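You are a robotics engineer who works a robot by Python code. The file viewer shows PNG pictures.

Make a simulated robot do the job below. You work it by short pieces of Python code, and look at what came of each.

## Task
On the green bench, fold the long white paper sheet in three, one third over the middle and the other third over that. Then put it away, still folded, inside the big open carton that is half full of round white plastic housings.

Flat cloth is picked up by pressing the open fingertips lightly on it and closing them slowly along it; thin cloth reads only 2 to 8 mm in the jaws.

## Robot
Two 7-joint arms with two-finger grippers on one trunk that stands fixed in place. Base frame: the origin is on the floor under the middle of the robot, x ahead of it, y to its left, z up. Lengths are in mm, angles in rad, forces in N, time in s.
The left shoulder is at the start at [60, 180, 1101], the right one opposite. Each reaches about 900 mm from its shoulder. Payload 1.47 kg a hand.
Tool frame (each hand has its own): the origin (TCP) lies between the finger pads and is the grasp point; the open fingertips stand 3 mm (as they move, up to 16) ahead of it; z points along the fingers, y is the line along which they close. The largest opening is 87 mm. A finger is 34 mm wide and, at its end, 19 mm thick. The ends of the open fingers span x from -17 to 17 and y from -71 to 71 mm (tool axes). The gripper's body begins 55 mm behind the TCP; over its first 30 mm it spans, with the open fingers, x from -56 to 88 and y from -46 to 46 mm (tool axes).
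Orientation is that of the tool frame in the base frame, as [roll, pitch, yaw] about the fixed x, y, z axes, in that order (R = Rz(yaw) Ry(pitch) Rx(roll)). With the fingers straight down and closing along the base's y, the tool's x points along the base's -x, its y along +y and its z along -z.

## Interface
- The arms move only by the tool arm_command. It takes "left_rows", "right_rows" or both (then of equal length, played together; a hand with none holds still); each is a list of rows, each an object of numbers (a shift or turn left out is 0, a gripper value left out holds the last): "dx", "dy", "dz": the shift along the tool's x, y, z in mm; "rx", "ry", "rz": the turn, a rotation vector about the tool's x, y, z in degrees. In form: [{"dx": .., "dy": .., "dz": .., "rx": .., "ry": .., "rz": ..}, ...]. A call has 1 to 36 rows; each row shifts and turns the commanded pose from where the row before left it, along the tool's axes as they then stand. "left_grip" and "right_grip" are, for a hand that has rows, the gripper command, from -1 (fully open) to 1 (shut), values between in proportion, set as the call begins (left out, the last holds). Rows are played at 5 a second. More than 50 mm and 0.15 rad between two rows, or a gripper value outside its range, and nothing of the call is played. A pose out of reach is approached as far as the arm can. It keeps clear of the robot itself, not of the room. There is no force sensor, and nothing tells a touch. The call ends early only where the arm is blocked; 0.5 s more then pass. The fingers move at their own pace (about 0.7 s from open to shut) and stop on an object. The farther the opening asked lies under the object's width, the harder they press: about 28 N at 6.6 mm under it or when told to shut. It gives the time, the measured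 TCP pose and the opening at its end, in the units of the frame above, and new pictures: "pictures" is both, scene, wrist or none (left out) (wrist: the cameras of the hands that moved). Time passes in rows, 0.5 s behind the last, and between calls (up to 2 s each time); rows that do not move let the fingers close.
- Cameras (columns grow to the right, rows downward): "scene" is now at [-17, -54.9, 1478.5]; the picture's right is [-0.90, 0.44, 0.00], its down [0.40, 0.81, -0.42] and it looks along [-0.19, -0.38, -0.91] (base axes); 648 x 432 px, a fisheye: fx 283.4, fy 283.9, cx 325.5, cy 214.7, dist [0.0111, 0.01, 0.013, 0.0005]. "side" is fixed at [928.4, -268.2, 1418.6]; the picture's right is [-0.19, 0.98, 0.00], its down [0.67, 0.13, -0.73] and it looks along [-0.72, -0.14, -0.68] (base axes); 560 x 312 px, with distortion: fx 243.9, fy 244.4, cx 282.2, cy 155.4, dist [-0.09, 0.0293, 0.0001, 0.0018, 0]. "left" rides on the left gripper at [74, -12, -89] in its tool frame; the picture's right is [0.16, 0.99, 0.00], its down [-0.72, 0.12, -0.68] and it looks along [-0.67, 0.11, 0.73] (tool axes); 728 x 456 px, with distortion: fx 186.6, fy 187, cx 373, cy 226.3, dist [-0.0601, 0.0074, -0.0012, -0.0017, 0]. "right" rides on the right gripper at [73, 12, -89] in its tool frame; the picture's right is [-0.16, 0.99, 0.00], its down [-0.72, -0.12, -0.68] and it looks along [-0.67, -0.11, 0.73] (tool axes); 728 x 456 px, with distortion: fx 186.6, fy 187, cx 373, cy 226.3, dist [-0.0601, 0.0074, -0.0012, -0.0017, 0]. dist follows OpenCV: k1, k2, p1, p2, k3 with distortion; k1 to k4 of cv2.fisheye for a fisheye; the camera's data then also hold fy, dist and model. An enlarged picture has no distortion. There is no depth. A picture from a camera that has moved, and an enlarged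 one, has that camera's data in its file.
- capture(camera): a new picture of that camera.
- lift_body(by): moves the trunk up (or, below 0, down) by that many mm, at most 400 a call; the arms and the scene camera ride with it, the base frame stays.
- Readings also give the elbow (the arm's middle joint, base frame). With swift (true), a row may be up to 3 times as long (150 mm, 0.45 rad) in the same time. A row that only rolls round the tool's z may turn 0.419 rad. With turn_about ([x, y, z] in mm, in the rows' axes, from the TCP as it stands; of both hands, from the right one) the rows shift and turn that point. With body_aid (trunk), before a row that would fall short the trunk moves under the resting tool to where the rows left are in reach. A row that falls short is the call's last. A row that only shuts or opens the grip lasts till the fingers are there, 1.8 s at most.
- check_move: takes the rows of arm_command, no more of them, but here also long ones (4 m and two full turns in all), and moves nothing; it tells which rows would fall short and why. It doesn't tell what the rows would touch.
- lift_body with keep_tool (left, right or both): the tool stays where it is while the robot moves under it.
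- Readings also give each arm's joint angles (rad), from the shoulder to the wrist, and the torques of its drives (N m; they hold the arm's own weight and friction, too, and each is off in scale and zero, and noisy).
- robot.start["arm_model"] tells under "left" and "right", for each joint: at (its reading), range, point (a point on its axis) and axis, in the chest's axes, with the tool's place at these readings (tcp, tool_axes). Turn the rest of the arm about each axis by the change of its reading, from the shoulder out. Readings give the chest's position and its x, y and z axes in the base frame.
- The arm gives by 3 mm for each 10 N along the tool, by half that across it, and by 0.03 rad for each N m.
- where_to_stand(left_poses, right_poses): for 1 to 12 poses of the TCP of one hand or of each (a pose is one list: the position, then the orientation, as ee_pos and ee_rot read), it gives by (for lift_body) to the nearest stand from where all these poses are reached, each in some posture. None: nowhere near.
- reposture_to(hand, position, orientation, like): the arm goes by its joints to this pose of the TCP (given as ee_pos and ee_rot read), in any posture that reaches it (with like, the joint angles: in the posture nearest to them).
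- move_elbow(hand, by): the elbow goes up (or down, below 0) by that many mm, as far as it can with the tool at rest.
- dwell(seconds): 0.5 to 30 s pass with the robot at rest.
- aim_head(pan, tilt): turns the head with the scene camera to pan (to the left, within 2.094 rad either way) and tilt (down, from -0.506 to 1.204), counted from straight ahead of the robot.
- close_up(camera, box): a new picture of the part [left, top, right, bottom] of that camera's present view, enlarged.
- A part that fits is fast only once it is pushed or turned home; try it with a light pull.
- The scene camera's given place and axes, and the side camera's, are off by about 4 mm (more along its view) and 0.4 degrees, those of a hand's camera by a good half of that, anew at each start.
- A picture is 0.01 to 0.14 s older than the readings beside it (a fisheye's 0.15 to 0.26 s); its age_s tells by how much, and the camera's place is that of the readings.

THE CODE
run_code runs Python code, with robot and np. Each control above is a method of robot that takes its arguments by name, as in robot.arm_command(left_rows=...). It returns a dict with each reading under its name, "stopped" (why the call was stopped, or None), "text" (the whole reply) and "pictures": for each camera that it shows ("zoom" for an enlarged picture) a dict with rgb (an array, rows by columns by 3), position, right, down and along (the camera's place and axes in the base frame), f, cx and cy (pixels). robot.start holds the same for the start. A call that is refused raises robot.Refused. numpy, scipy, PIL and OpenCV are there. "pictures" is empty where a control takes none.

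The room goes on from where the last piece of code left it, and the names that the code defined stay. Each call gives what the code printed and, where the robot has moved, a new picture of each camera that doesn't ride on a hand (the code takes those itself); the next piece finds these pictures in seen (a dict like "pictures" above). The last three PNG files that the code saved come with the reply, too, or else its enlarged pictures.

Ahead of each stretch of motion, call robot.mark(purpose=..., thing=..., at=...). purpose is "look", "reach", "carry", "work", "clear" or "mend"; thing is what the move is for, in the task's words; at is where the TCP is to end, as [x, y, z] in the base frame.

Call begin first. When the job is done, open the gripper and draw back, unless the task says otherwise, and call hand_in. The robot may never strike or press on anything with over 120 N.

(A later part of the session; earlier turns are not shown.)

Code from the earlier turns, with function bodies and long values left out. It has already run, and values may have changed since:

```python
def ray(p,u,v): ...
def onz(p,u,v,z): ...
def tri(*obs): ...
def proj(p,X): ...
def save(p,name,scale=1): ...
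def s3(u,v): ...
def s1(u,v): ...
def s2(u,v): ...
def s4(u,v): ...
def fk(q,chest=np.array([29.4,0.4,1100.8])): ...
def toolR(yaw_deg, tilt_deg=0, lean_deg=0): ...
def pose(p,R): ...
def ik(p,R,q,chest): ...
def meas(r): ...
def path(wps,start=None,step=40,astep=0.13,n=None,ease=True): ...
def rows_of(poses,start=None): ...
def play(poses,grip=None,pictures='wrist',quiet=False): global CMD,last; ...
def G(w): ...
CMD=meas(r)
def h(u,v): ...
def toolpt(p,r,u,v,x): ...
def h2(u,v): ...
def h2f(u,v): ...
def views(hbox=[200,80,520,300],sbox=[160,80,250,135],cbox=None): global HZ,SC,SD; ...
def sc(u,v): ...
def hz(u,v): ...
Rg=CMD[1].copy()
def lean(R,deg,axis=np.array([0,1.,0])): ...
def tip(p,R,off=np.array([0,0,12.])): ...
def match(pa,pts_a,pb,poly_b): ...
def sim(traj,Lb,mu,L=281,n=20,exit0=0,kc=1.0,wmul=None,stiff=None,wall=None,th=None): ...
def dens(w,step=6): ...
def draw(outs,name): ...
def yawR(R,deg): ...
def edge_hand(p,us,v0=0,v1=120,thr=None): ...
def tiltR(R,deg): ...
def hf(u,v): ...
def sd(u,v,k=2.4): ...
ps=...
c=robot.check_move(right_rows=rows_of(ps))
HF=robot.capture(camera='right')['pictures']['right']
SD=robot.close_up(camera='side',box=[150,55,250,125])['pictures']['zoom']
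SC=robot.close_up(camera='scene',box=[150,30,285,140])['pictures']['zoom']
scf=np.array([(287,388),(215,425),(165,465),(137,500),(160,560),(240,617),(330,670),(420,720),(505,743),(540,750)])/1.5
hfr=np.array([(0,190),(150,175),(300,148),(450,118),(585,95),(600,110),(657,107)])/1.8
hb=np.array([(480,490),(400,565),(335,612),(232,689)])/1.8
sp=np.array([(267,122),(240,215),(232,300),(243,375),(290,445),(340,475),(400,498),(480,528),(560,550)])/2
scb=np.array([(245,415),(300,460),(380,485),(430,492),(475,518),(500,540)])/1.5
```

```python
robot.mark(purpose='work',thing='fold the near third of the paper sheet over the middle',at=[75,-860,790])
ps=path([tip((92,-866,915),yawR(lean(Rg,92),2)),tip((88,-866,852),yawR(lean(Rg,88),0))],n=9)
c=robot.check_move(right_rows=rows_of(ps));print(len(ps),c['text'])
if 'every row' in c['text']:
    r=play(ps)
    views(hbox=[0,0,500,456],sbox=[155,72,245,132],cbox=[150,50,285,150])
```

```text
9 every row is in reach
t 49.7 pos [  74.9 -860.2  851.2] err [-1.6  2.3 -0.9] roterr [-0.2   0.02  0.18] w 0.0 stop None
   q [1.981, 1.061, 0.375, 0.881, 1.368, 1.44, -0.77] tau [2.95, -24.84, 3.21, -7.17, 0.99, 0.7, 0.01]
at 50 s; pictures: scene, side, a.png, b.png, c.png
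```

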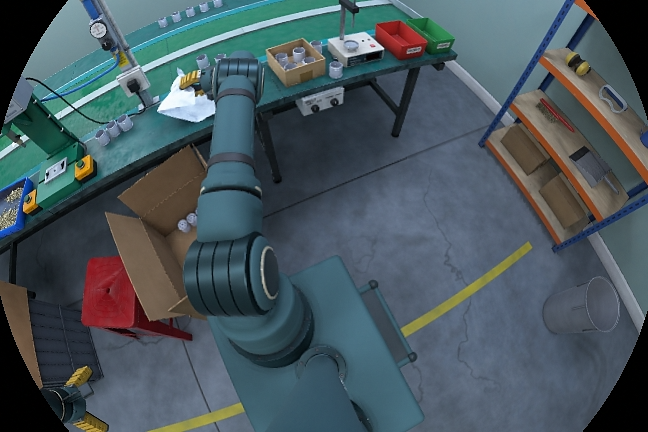

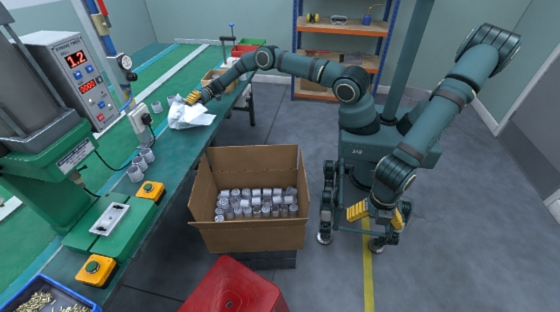

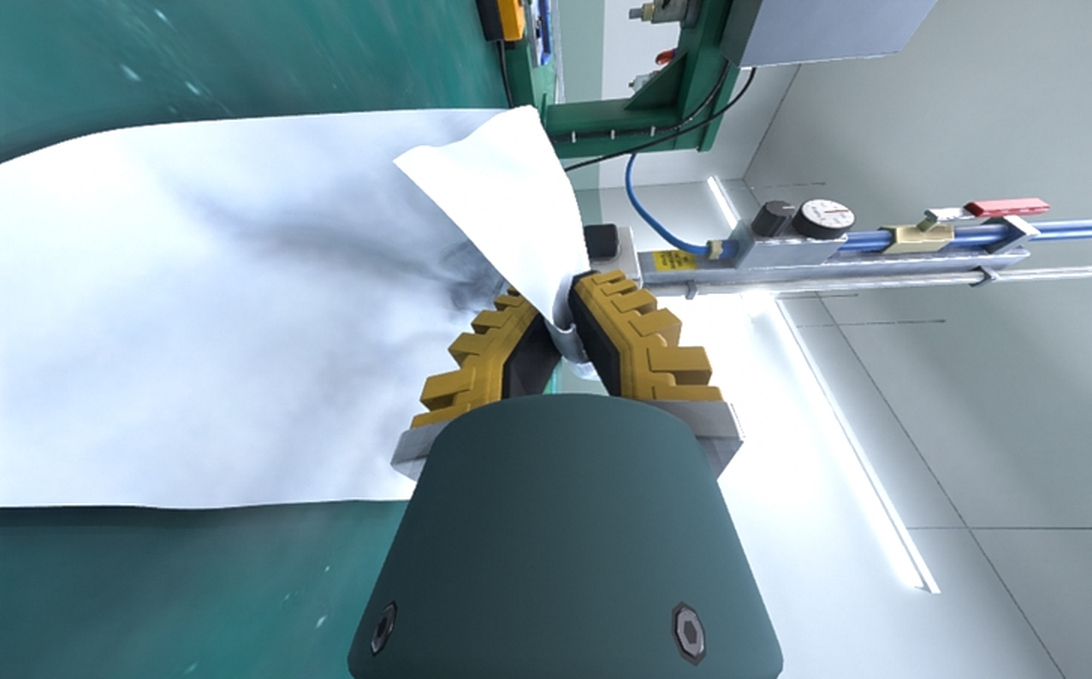

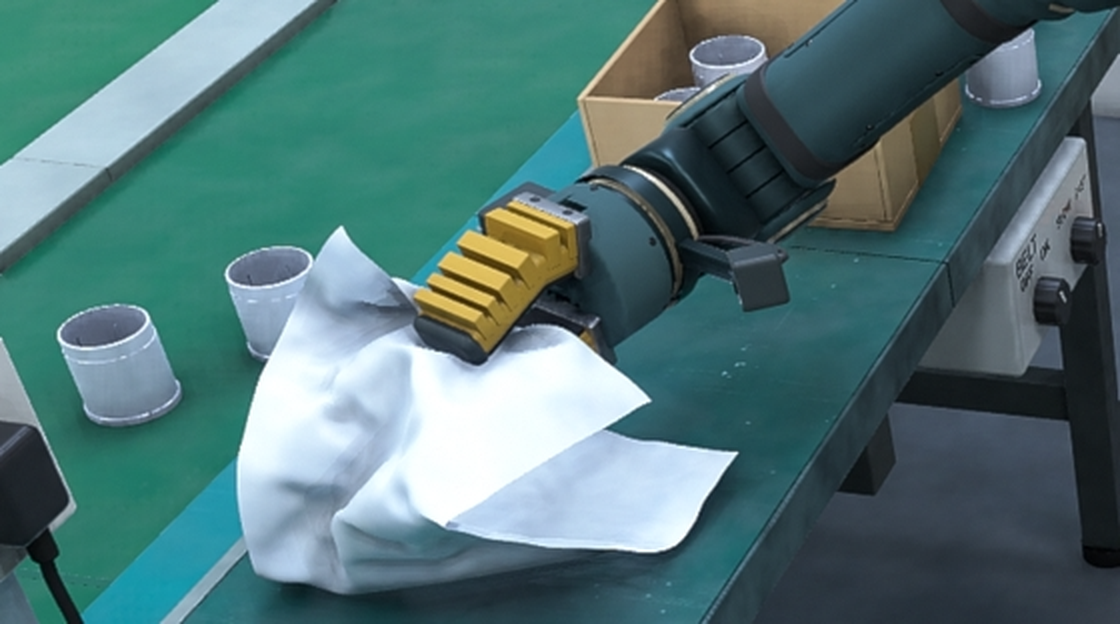

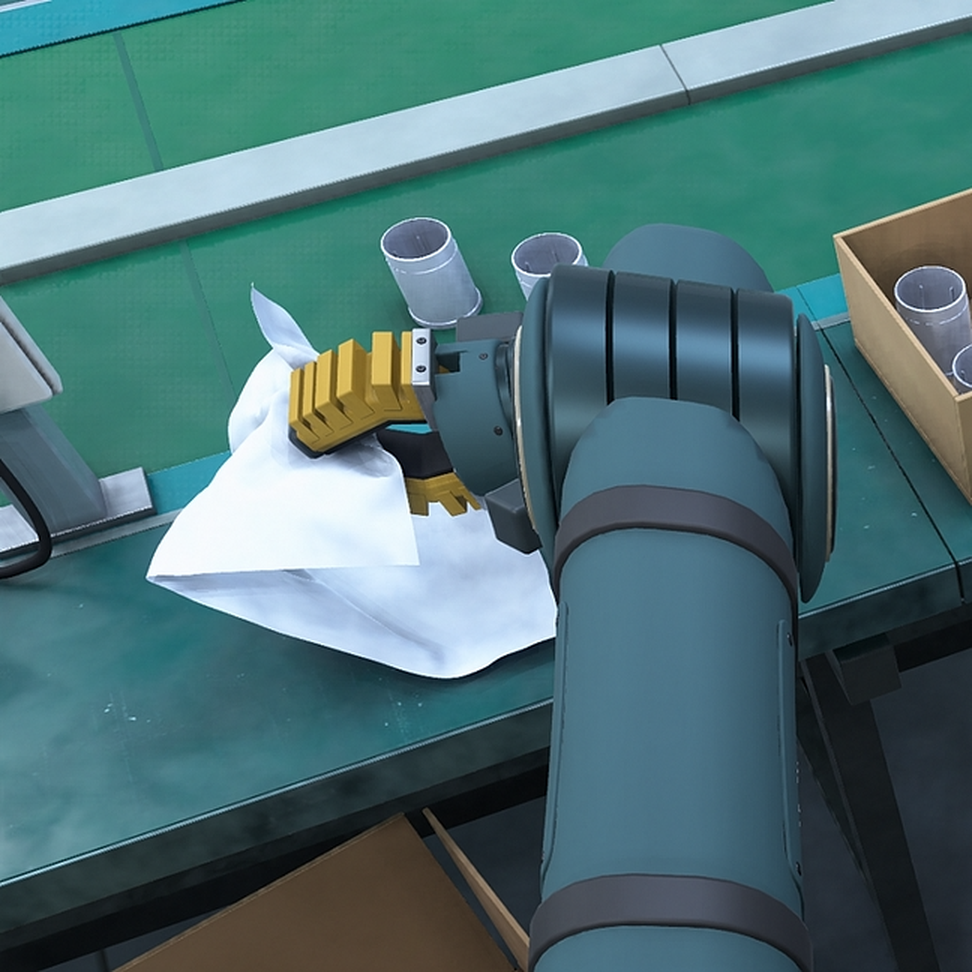

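```python
def sd(u,v,k=2): return (SD,u/k,v/k)
print('kink',tri(sd(447,526),hz(530,107)),tri(sd(447,526),sc(146,577)))
print('NF',tri(sd(651,401),hz(393,161)),tri(sd(651,401),sc(419,563)))
print('touch',tri(sd(660,552),sc(450,678)),'FF',onz(*sd(738,452),757).round())
print('NB',tri(sd(342,226),sc(252,283)))
for uv in [(0,162),(60,140),(110,130)]: print('front edge hand',onz(*hz(*uv),756).round())
for uv in [(0,507),(100,506),(190,510),(300,503),(410,500)]: print('back edge hand',onz(*hz(*uv),756).round())
for uv in [(300,300),(250,410),(237,490),(255,575),(335,593),(335,520)]:
    o,d=ray(*sd(*uv));print(uv,[(o+d*(y-o[1])/d[1]).round() for y in (-900,-925,-950)])
HF=robot.capture(camera='right')['pictures']['right'];save(HF,'a.png',1.8)
```

```text
kink (array([ 185.5, -815.1,  834.7]), [0.6, 0.6]) (array([ 186.8, -817.6,  842.3]), [6.6, 6.6])
NF (array([  62.1, -782.8,  823.9]), [1.0, 1.0]) (array([  63.9, -784.1,  830.3]), [6.3, 6.3])
touch (array([  80.7, -788. ,  757. ]), [5.2, 5.2]) FF [   1. -778.  757.]
NB (array([  78.7, -900.1,  912.8]), [5.5, 5.5])
front edge hand [  62. -779.  756.]
front edge hand [  71. -779.  756.]
front edge hand [  79. -781.  756.]
back edge hand [   9. -809.  756.]
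back edge hand [   8. -819.  756.]
back edge hand [   7. -834.  756.]
back edge hand [   6. -862.  756.]
back edge hand [   4. -926.  756.]
(300, 300) [array([ 119., -900.,  894.]), array([  86., -925.,  873.]), array([  54., -950.,  852.])]
(250, 410) [array([ 171., -900.,  872.]), array([ 141., -925.,  851.]), array([ 111., -950.,  829.])]
(237, 490) [array([ 196., -900.,  849.]), array([ 167., -925.,  826.]), array([ 138., -950.,  804.])]
(255, 575) [array([ 204., -900.,  812.]), array([ 175., -925.,  788.]), array([ 147., -950.,  764.])]
(335, 593) [array([ 161., -900.,  771.]), array([ 131., -925.,  746.]), array([ 101., -950.,  720.])]
(335, 520) [array([ 145., -900.,  799.]), array([ 114., -925.,  775.]), array([  83., -950.,  750.])]
at 50 s; pictures: a.png
```

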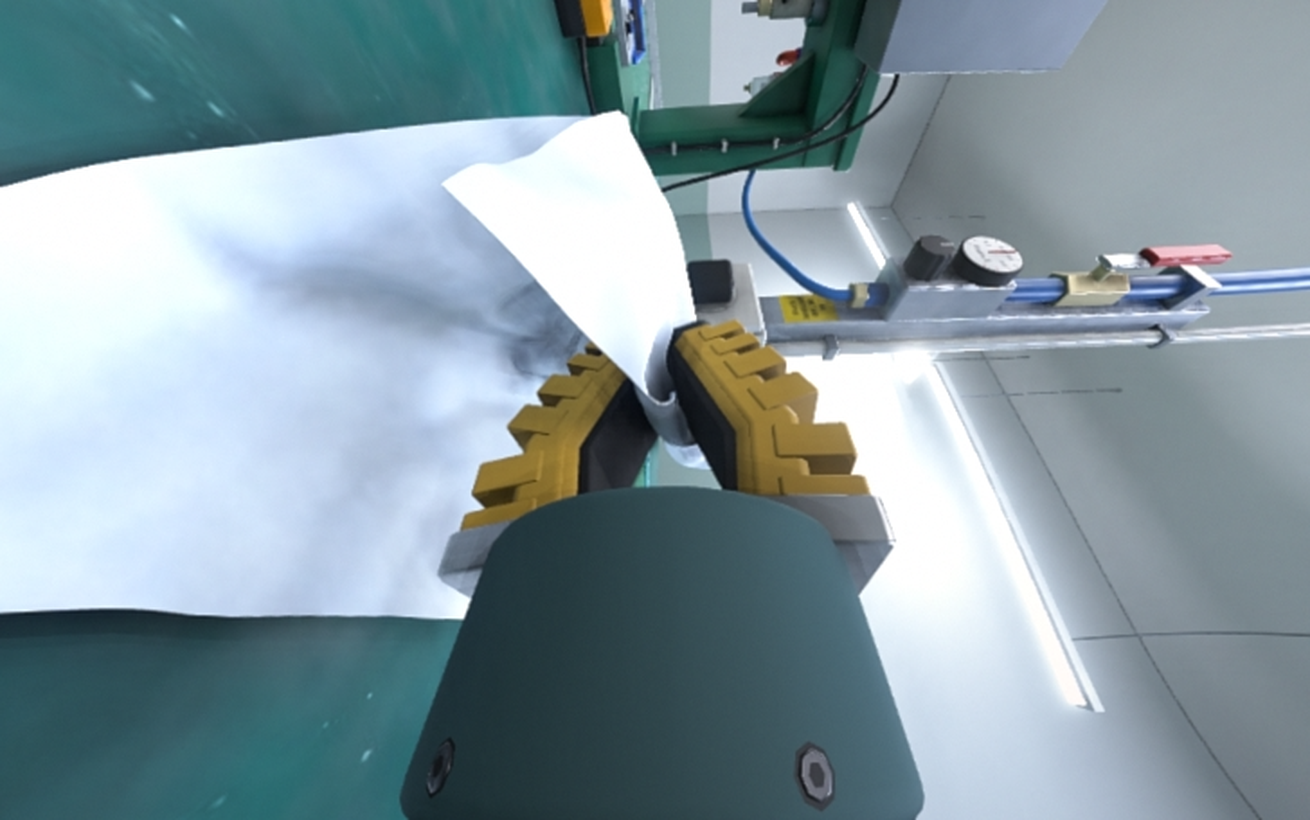

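```python
ps=path([tip((125,-866,835),yawR(lean(Rg,82),-1)),tip((152,-866,808),yawR(lean(Rg,72),-2))],n=8)
c=robot.check_move(right_rows=rows_of(ps));print(len(ps),c['text'])
if 'every row' in c['text']:
    r=play(ps)
    views(hbox=[0,0,500,456],sbox=[140,90,230,150],cbox=[130,60,250,160])
```

```text
8 every row is in reach
t 51.8 pos [ 139.6 -862.3  809.4] err [-1.5 -0.2 -1.9] roterr [-0.06  0.1  -0.18] w 0.0 stop None
   q [1.864, 0.96, 0.3, 1.054, 1.328, 1.14, -0.892] tau [1.02, -24.4, 2.84, -6.76, 0.78, 0.71, -0.02]
at 53 s; pictures: scene, side, a.png, b.png, c.png
```

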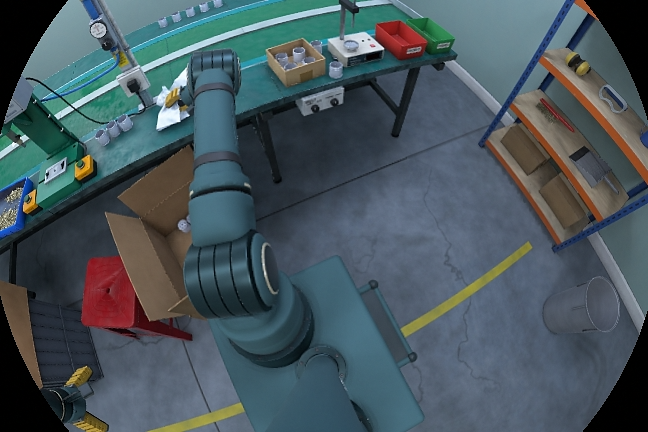

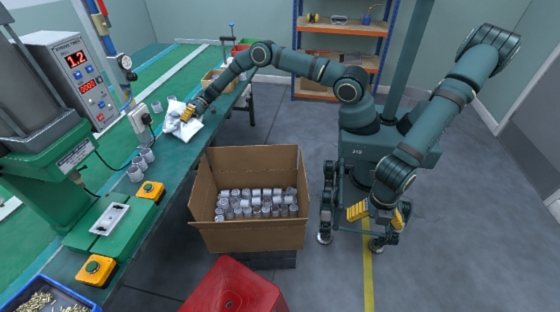

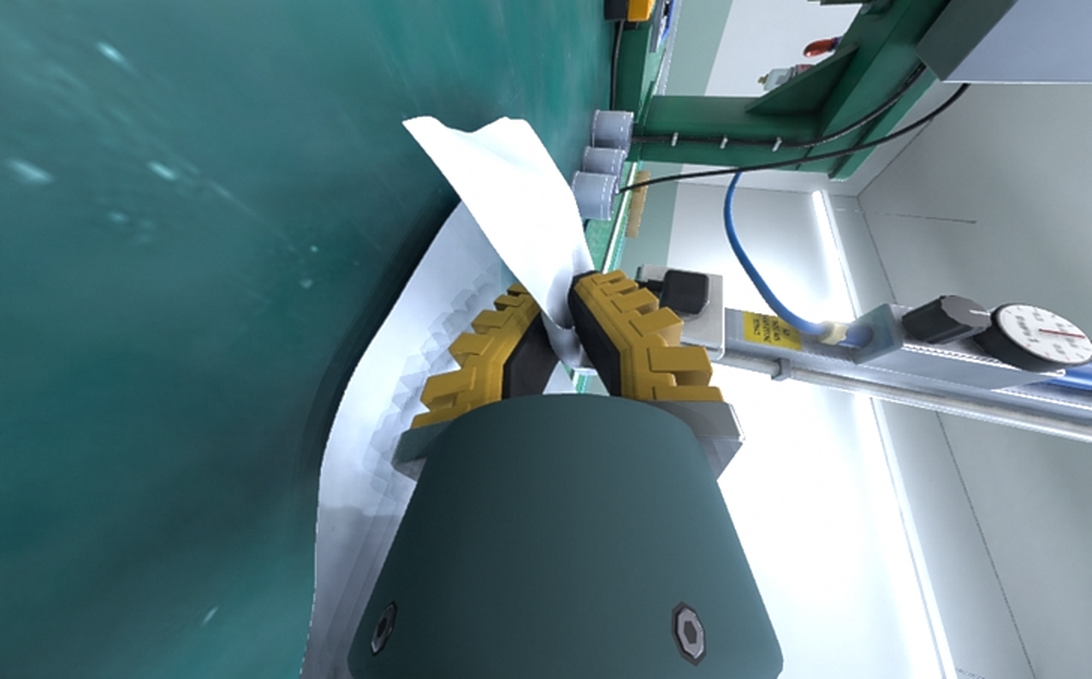

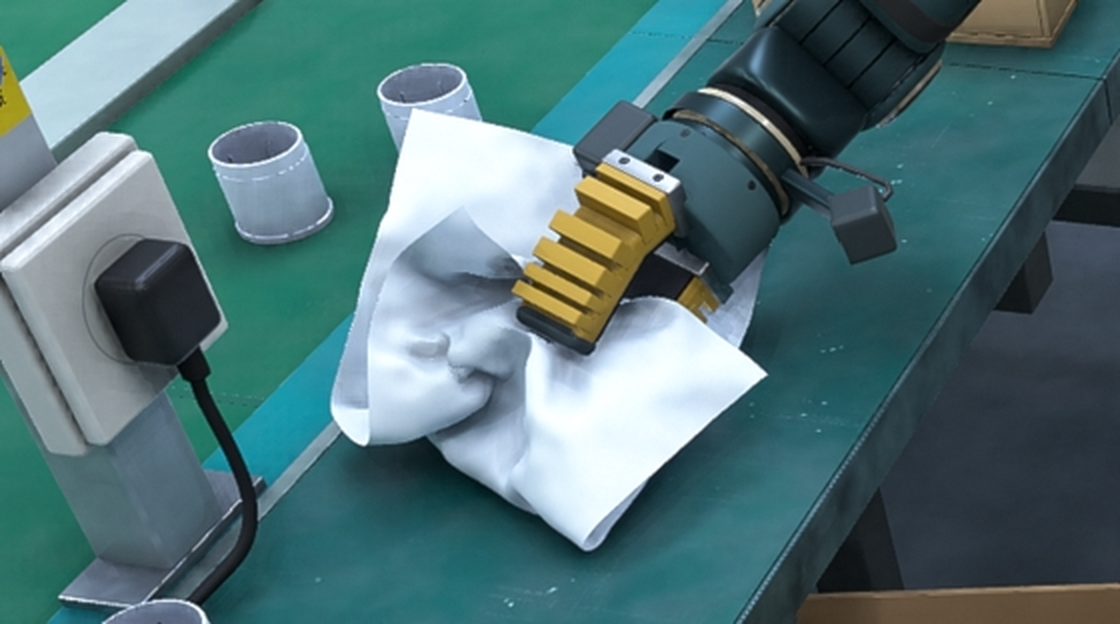

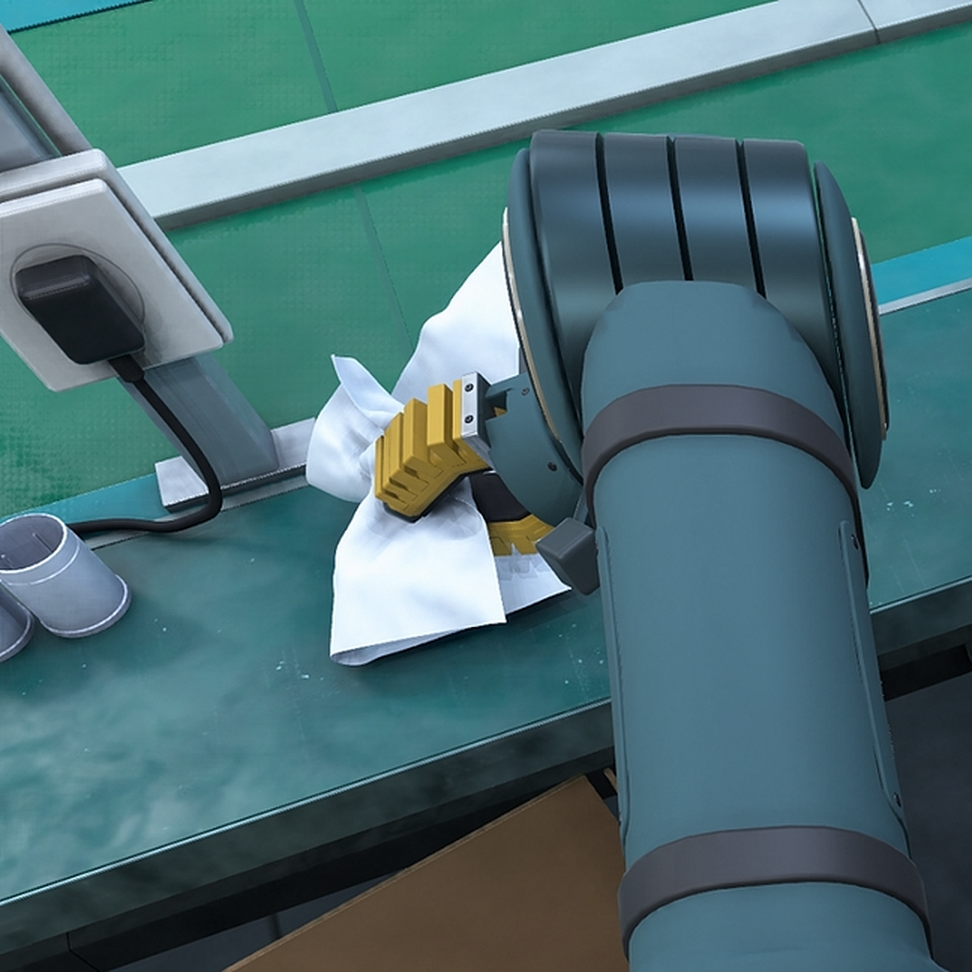

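```python
print('front fold',tri(sd(588,550),sc(338,662)),tri(sd(588,550),hz(517,119)))
print('back fold',tri(sd(345,435),sc(308,480)))
print('NF',tri(sd(767,374),sc(506,622)),tri(sd(767,374),hz(402,123)))
print('NB',tri(sd(463,206),sc(332,355)))
scb=np.array([(310,470),(395,390),(425,325),(470,275),(500,245),(520,225)])/1.5
sp=np.array([(332,405),(350,330),(380,230),(400,160),(413,110)])/2
for a,o in zip(sp,match(SD,sp,SC,scb)): print('back',a*2,o)
hfr=np.array([(462,200),(410,280),(360,360),(325,450),(317,550),(300,678)])/1.5
sp=np.array([(600,545),(645,485),(742,340),(755,300),(768,250)])/2
for a,o in zip(sp,match(SD,sp,HZ,hfr)): print('front',a*2,o)
HF=robot.capture(camera='right')['pictures']['right'];save(HF,'a.png',1.8)
SD2=robot.close_up(camera='side',box=[155,95,215,145])['pictures']['zoom'];save(SD2,'b.png',2.4)
```

```text
front fold (array([ 224.8, -827.9,  762.7]), [7.3, 7.3]) (array([ 228.1, -822.4,  759.6]), [0.9, 0.9])
back fold (array([ 205.7, -939.1,  790.2]), [4.1, 4.1])
NF (array([ 131.1, -781.5,  792.6]), [6.1, 6.1]) (array([ 128.7, -782. ,  786.1]), [2.3, 2.3])
NB (array([ 147.8, -889.4,  875.8]), [6.1, 6.1])
back [332. 405.] (array([ 201. , -941.9,  798.1]), [0.0, 0.0])
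back [350. 330.] (array([ 163.6, -951.5,  809.8]), [0.1, 0.1])
back [380. 230.] (array([ 123.2, -952. ,  835.2]), [0.0, 0.0])
back [400. 160.] (array([  96.2, -951.3,  854.5]), [0.0, 0.0])
back [413. 110.] (array([  71.8, -955.4,  865.1]), [0.0, 0.0])
front [600. 545.] (array([ 193.1, -844.7,  731.8]), [2.9, 2.9])
front [645. 485.] (array([ 171.8, -828.5,  751.3]), [2.9, 2.9])
front [742. 340.] (array([ 122.1, -792.5,  797.9]), [0.9, 0.9])
front [755. 300.] (array([  78.6, -807.9,  787.5]), [0.0, 0.0])
front [768. 250.] (array([  57.8, -807.8,  801.1]), [0.0, 0.0])
at 53 s; pictures: a.png, b.png
```

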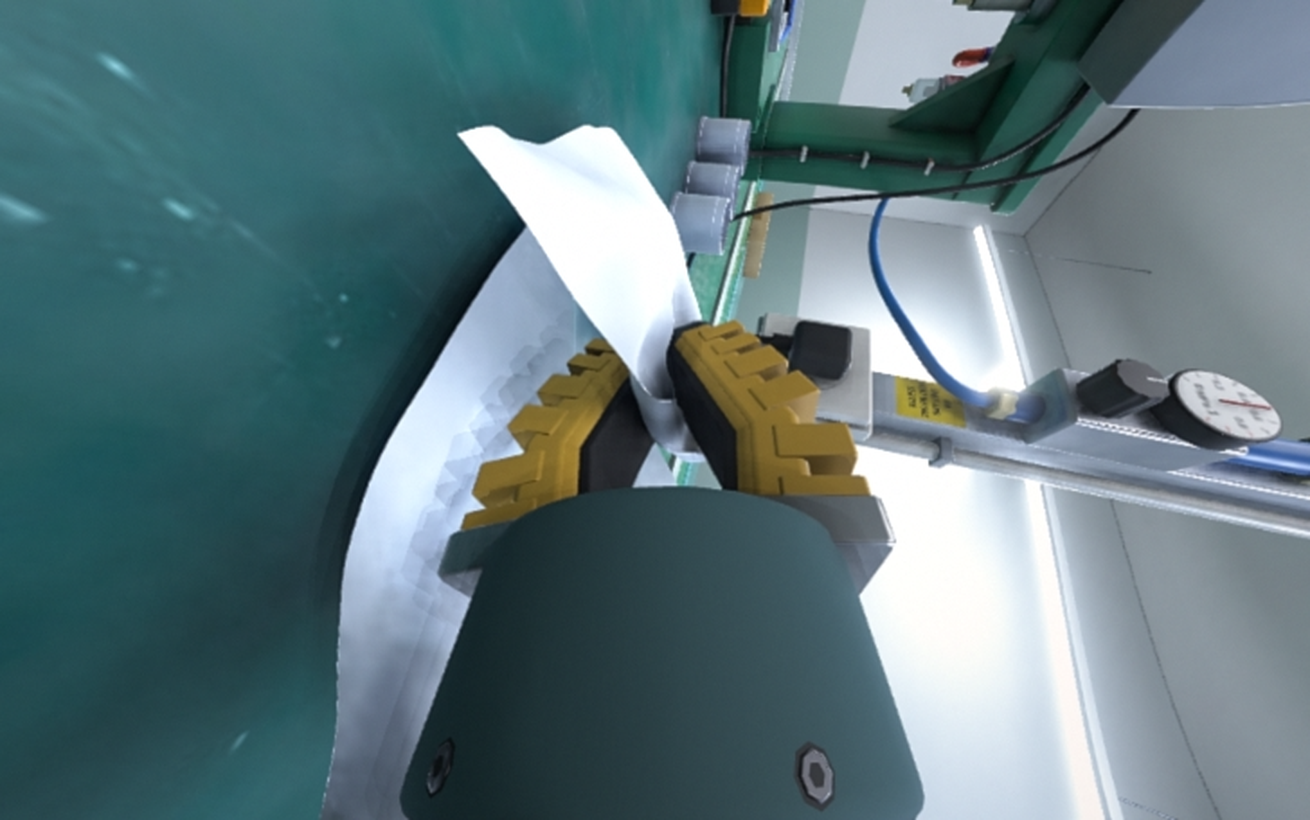

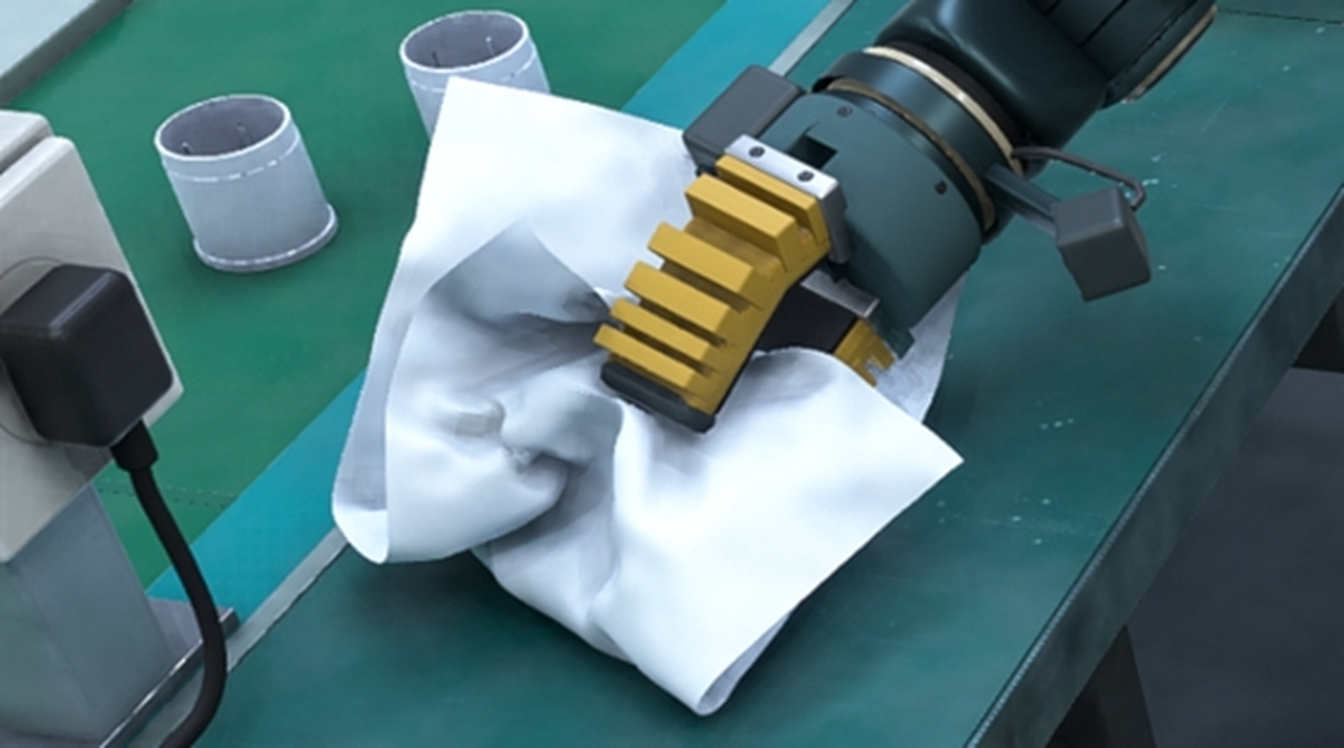

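```python
ps=path([tip((152,-870,790),yawR(lean(Rg,55),-2)),tip((152,-872,767),yawR(lean(Rg,32),-2))],n=9)
c=robot.check_move(right_rows=rows_of(ps));print(len(ps),c['text'])
if 'every row' in c['text']:
    r=play(ps)
    views(hbox=[0,0,600,400],sbox=[140,90,230,150],cbox=[130,60,250,160])
```

```text
9 every row is in reach
t 55.0 pos [ 144.  -868.6  776.9] err [-1.8 -0.3  0.3] roterr [-0.26  0.04  0.07] w 0.0 stop None
   q [1.573, 0.801, -0.042, 1.119, 0.948, 0.75, -0.661] tau [-0.17, -22.42, -0.1, -6.19, 0.1, 0.23, -0.04]
at 55 s; pictures: scene, side, a.png, b.png, c.png
```

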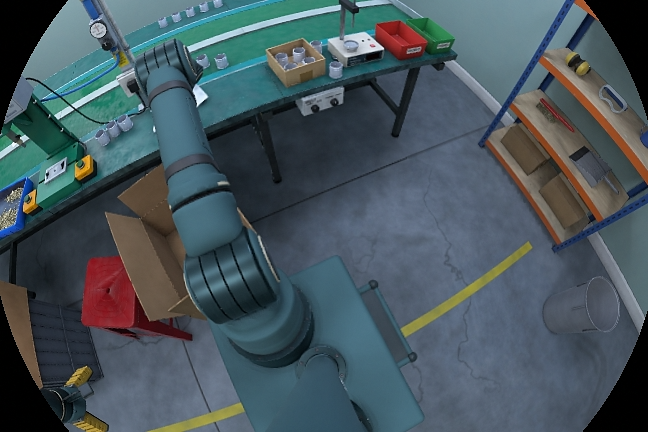

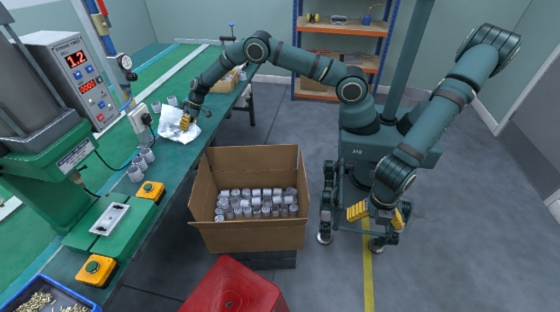

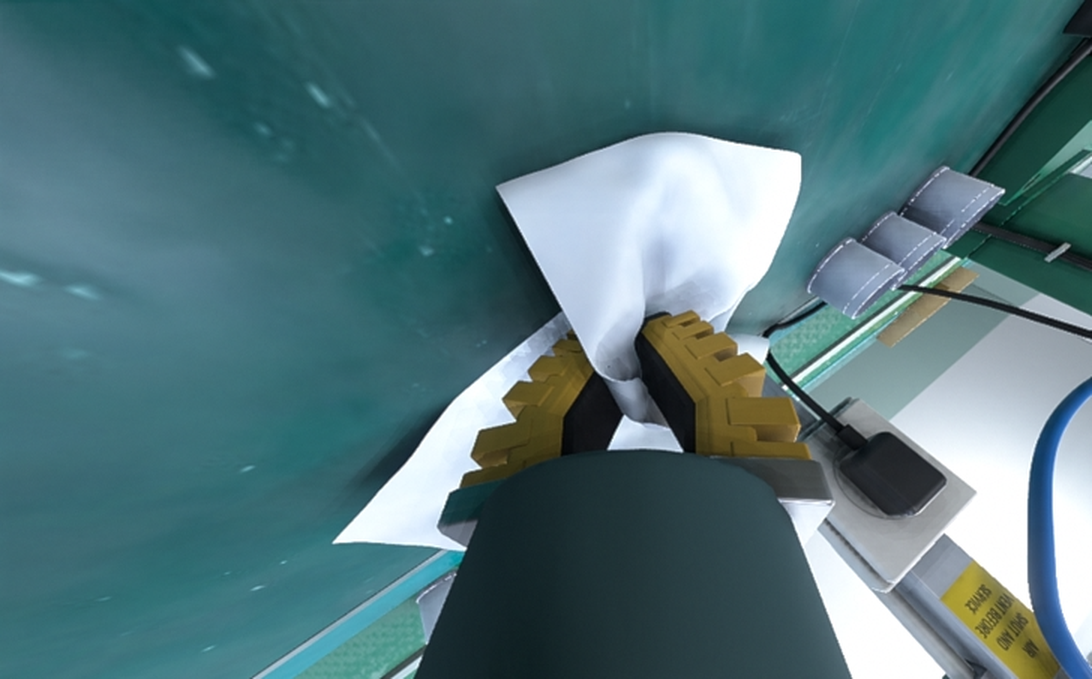

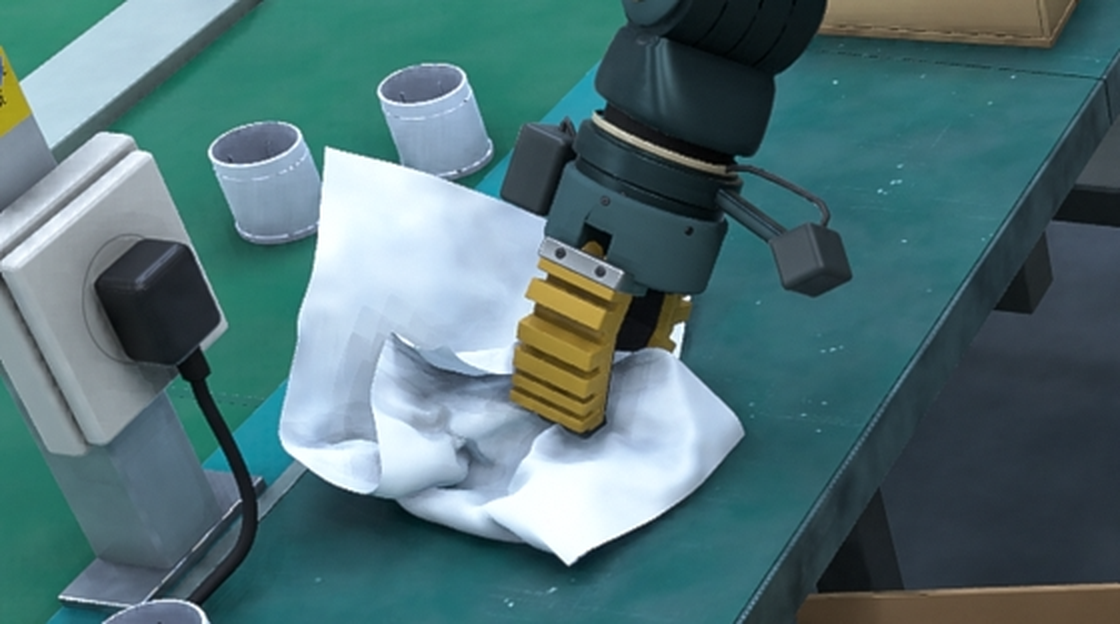

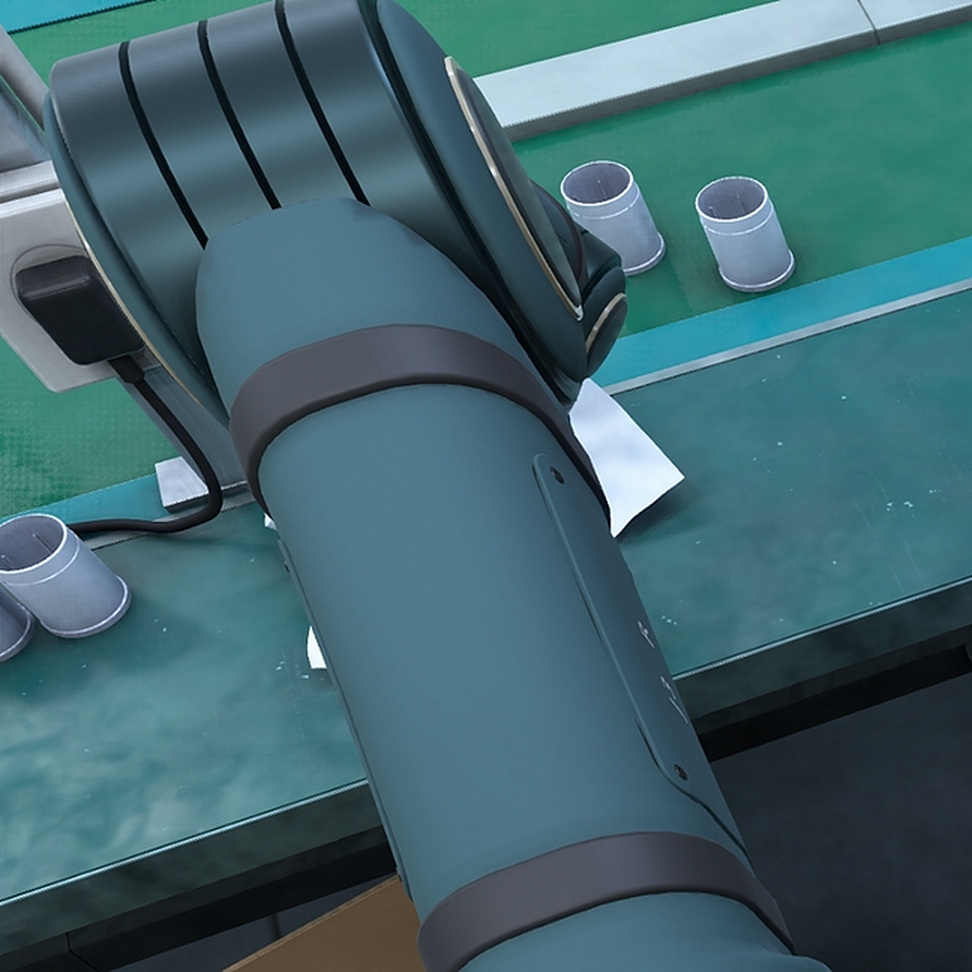

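```python
robot.mark(purpose='clear',thing='near end of the paper sheet',at=[90,-820,880])
Rc=CMD[1]
r=play(path([(CMD[0]+np.array([0,0,14.]),Rc)],n=3),grip=G(40))
r=play(path([(CMD[0]-Rc[:,2]*45,Rc),((95,-815,885),toolR(3,10,10))],n=7))
views(hbox=[100,0,640,340],sbox=[135,85,235,155],cbox=[130,60,280,160])
```

```text
t 56.1 pos [ 145.2 -869.1  788.9] err [-0.6 -0.8 -1.7] roterr [ 0.13 -0.06  0.03] w 41.4 stop None
   q [1.569, 0.782, -0.051, 1.119, 0.935, 0.771, -0.637] tau [0.14, -24.58, 0.19, -7.26, 0.43, -0.07, 0.02]
t 58.0 pos [  93.6 -815.4  883.5] err [-1.4 -0.4 -1.5] roterr [0.05 0.15 0.06] w 41.8 stop None
   q [1.354, 0.517, -0.342, 1.278, 0.471, 0.902, -0.318] tau [-0.13, -23.07, -1.84, -7.8, 0.18, -0.08, -0.01]
at 58 s; pictures: scene, side, a.png, b.png, c.png
```

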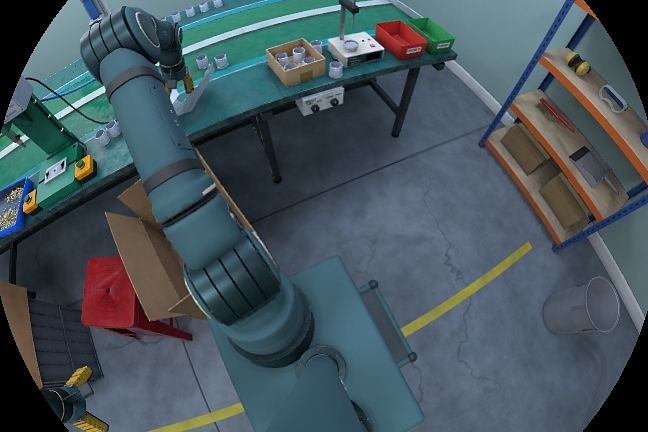

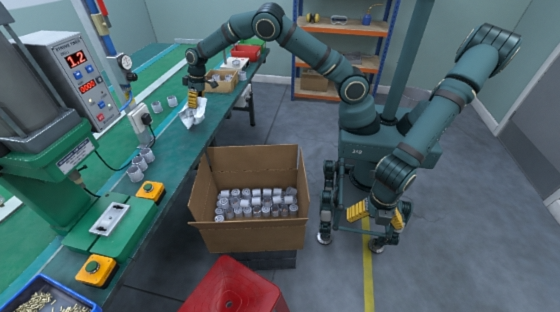

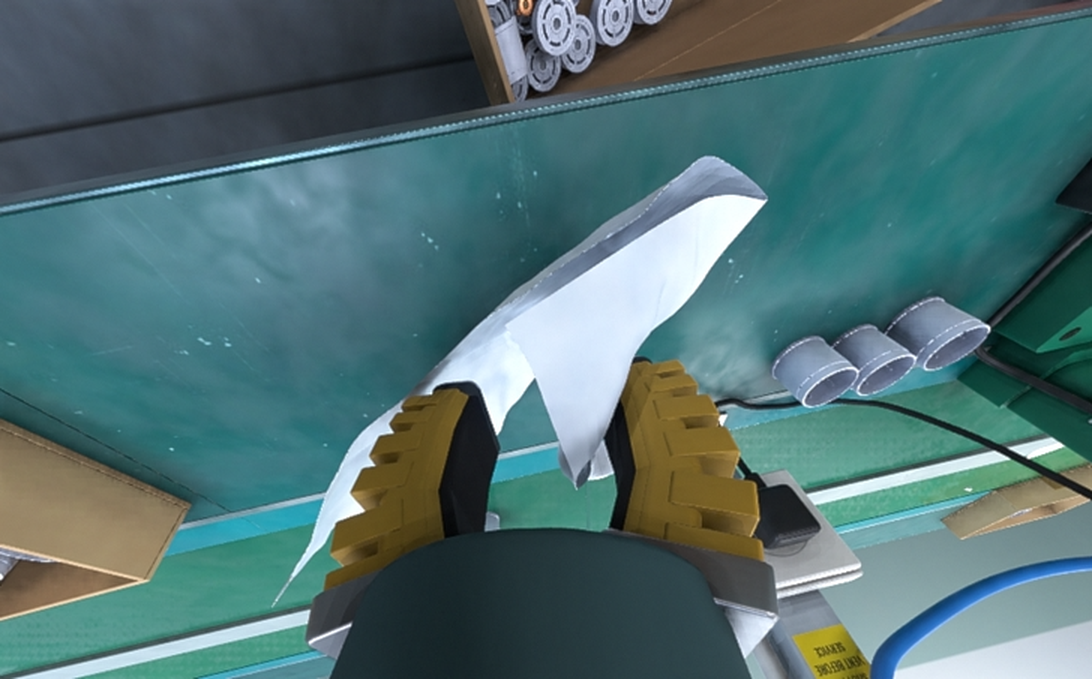

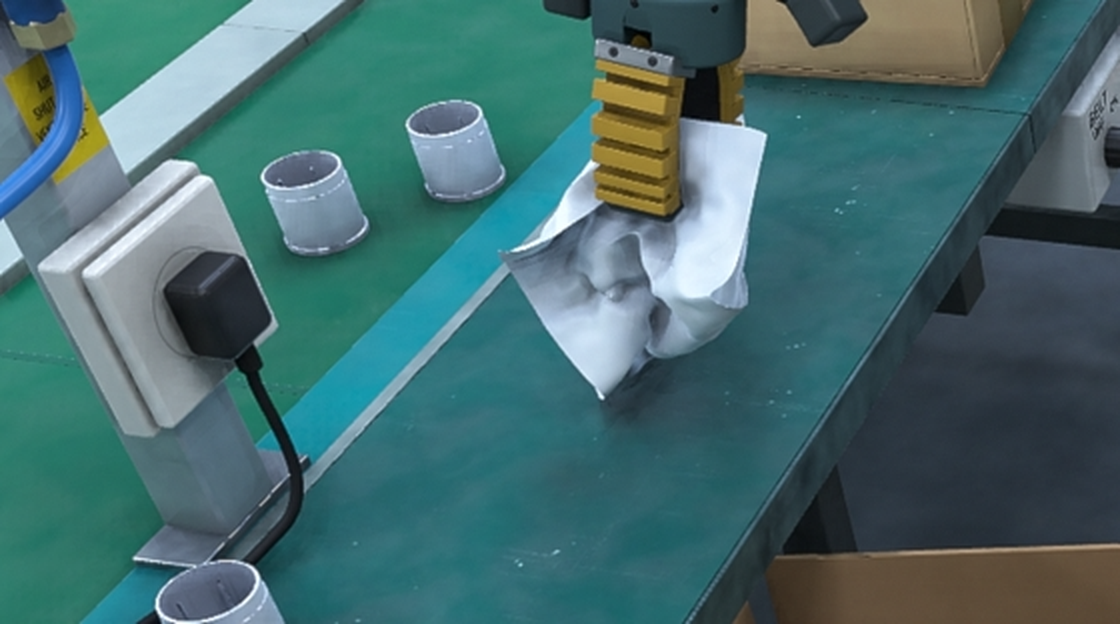

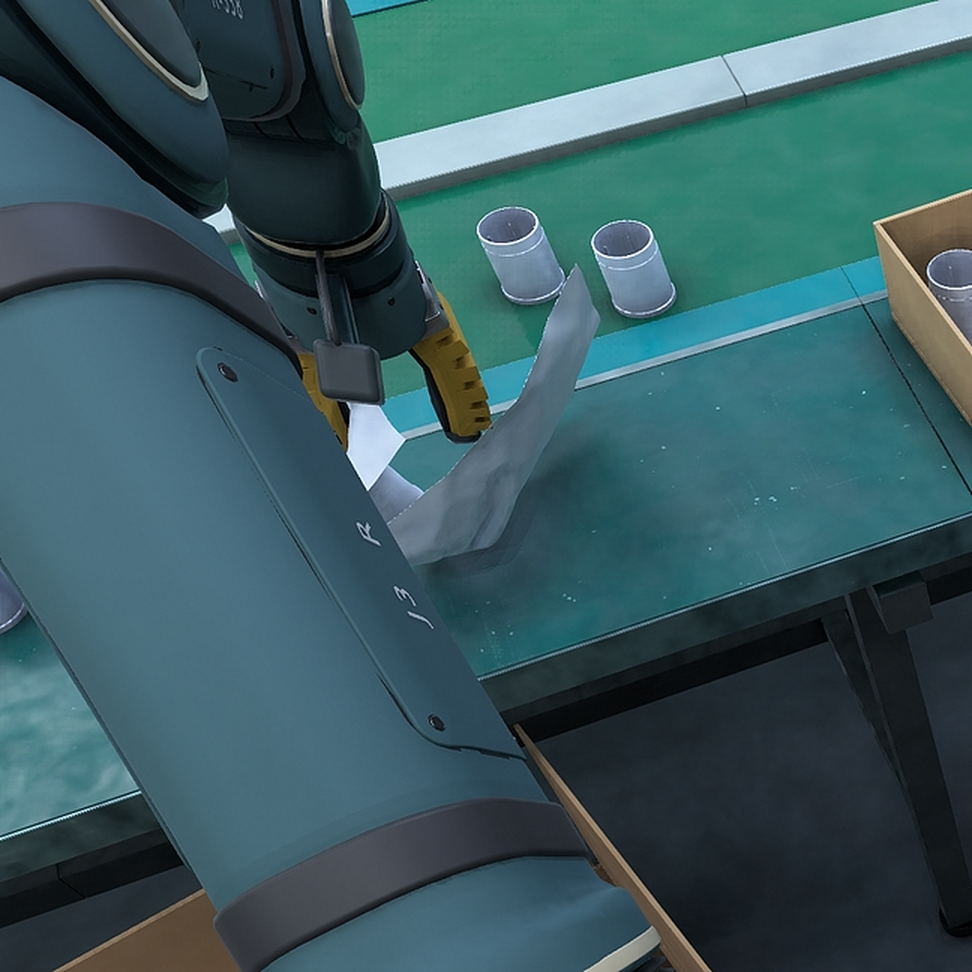

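```python
HZ=robot.close_up(camera='right',box=[290,130,480,290])['pictures']['zoom'];save(HZ,'a.png',1.8)
SD=robot.close_up(camera='side',box=[170,88,218,132])['pictures']['zoom'];save(SD,'b.png',2.4)
SC=robot.close_up(camera='scene',box=[155,55,225,125])['pictures']['zoom'];save(SC,'c.png',1.5)
```

```text
at 58 s; pictures: a.png, b.png, c.png
```

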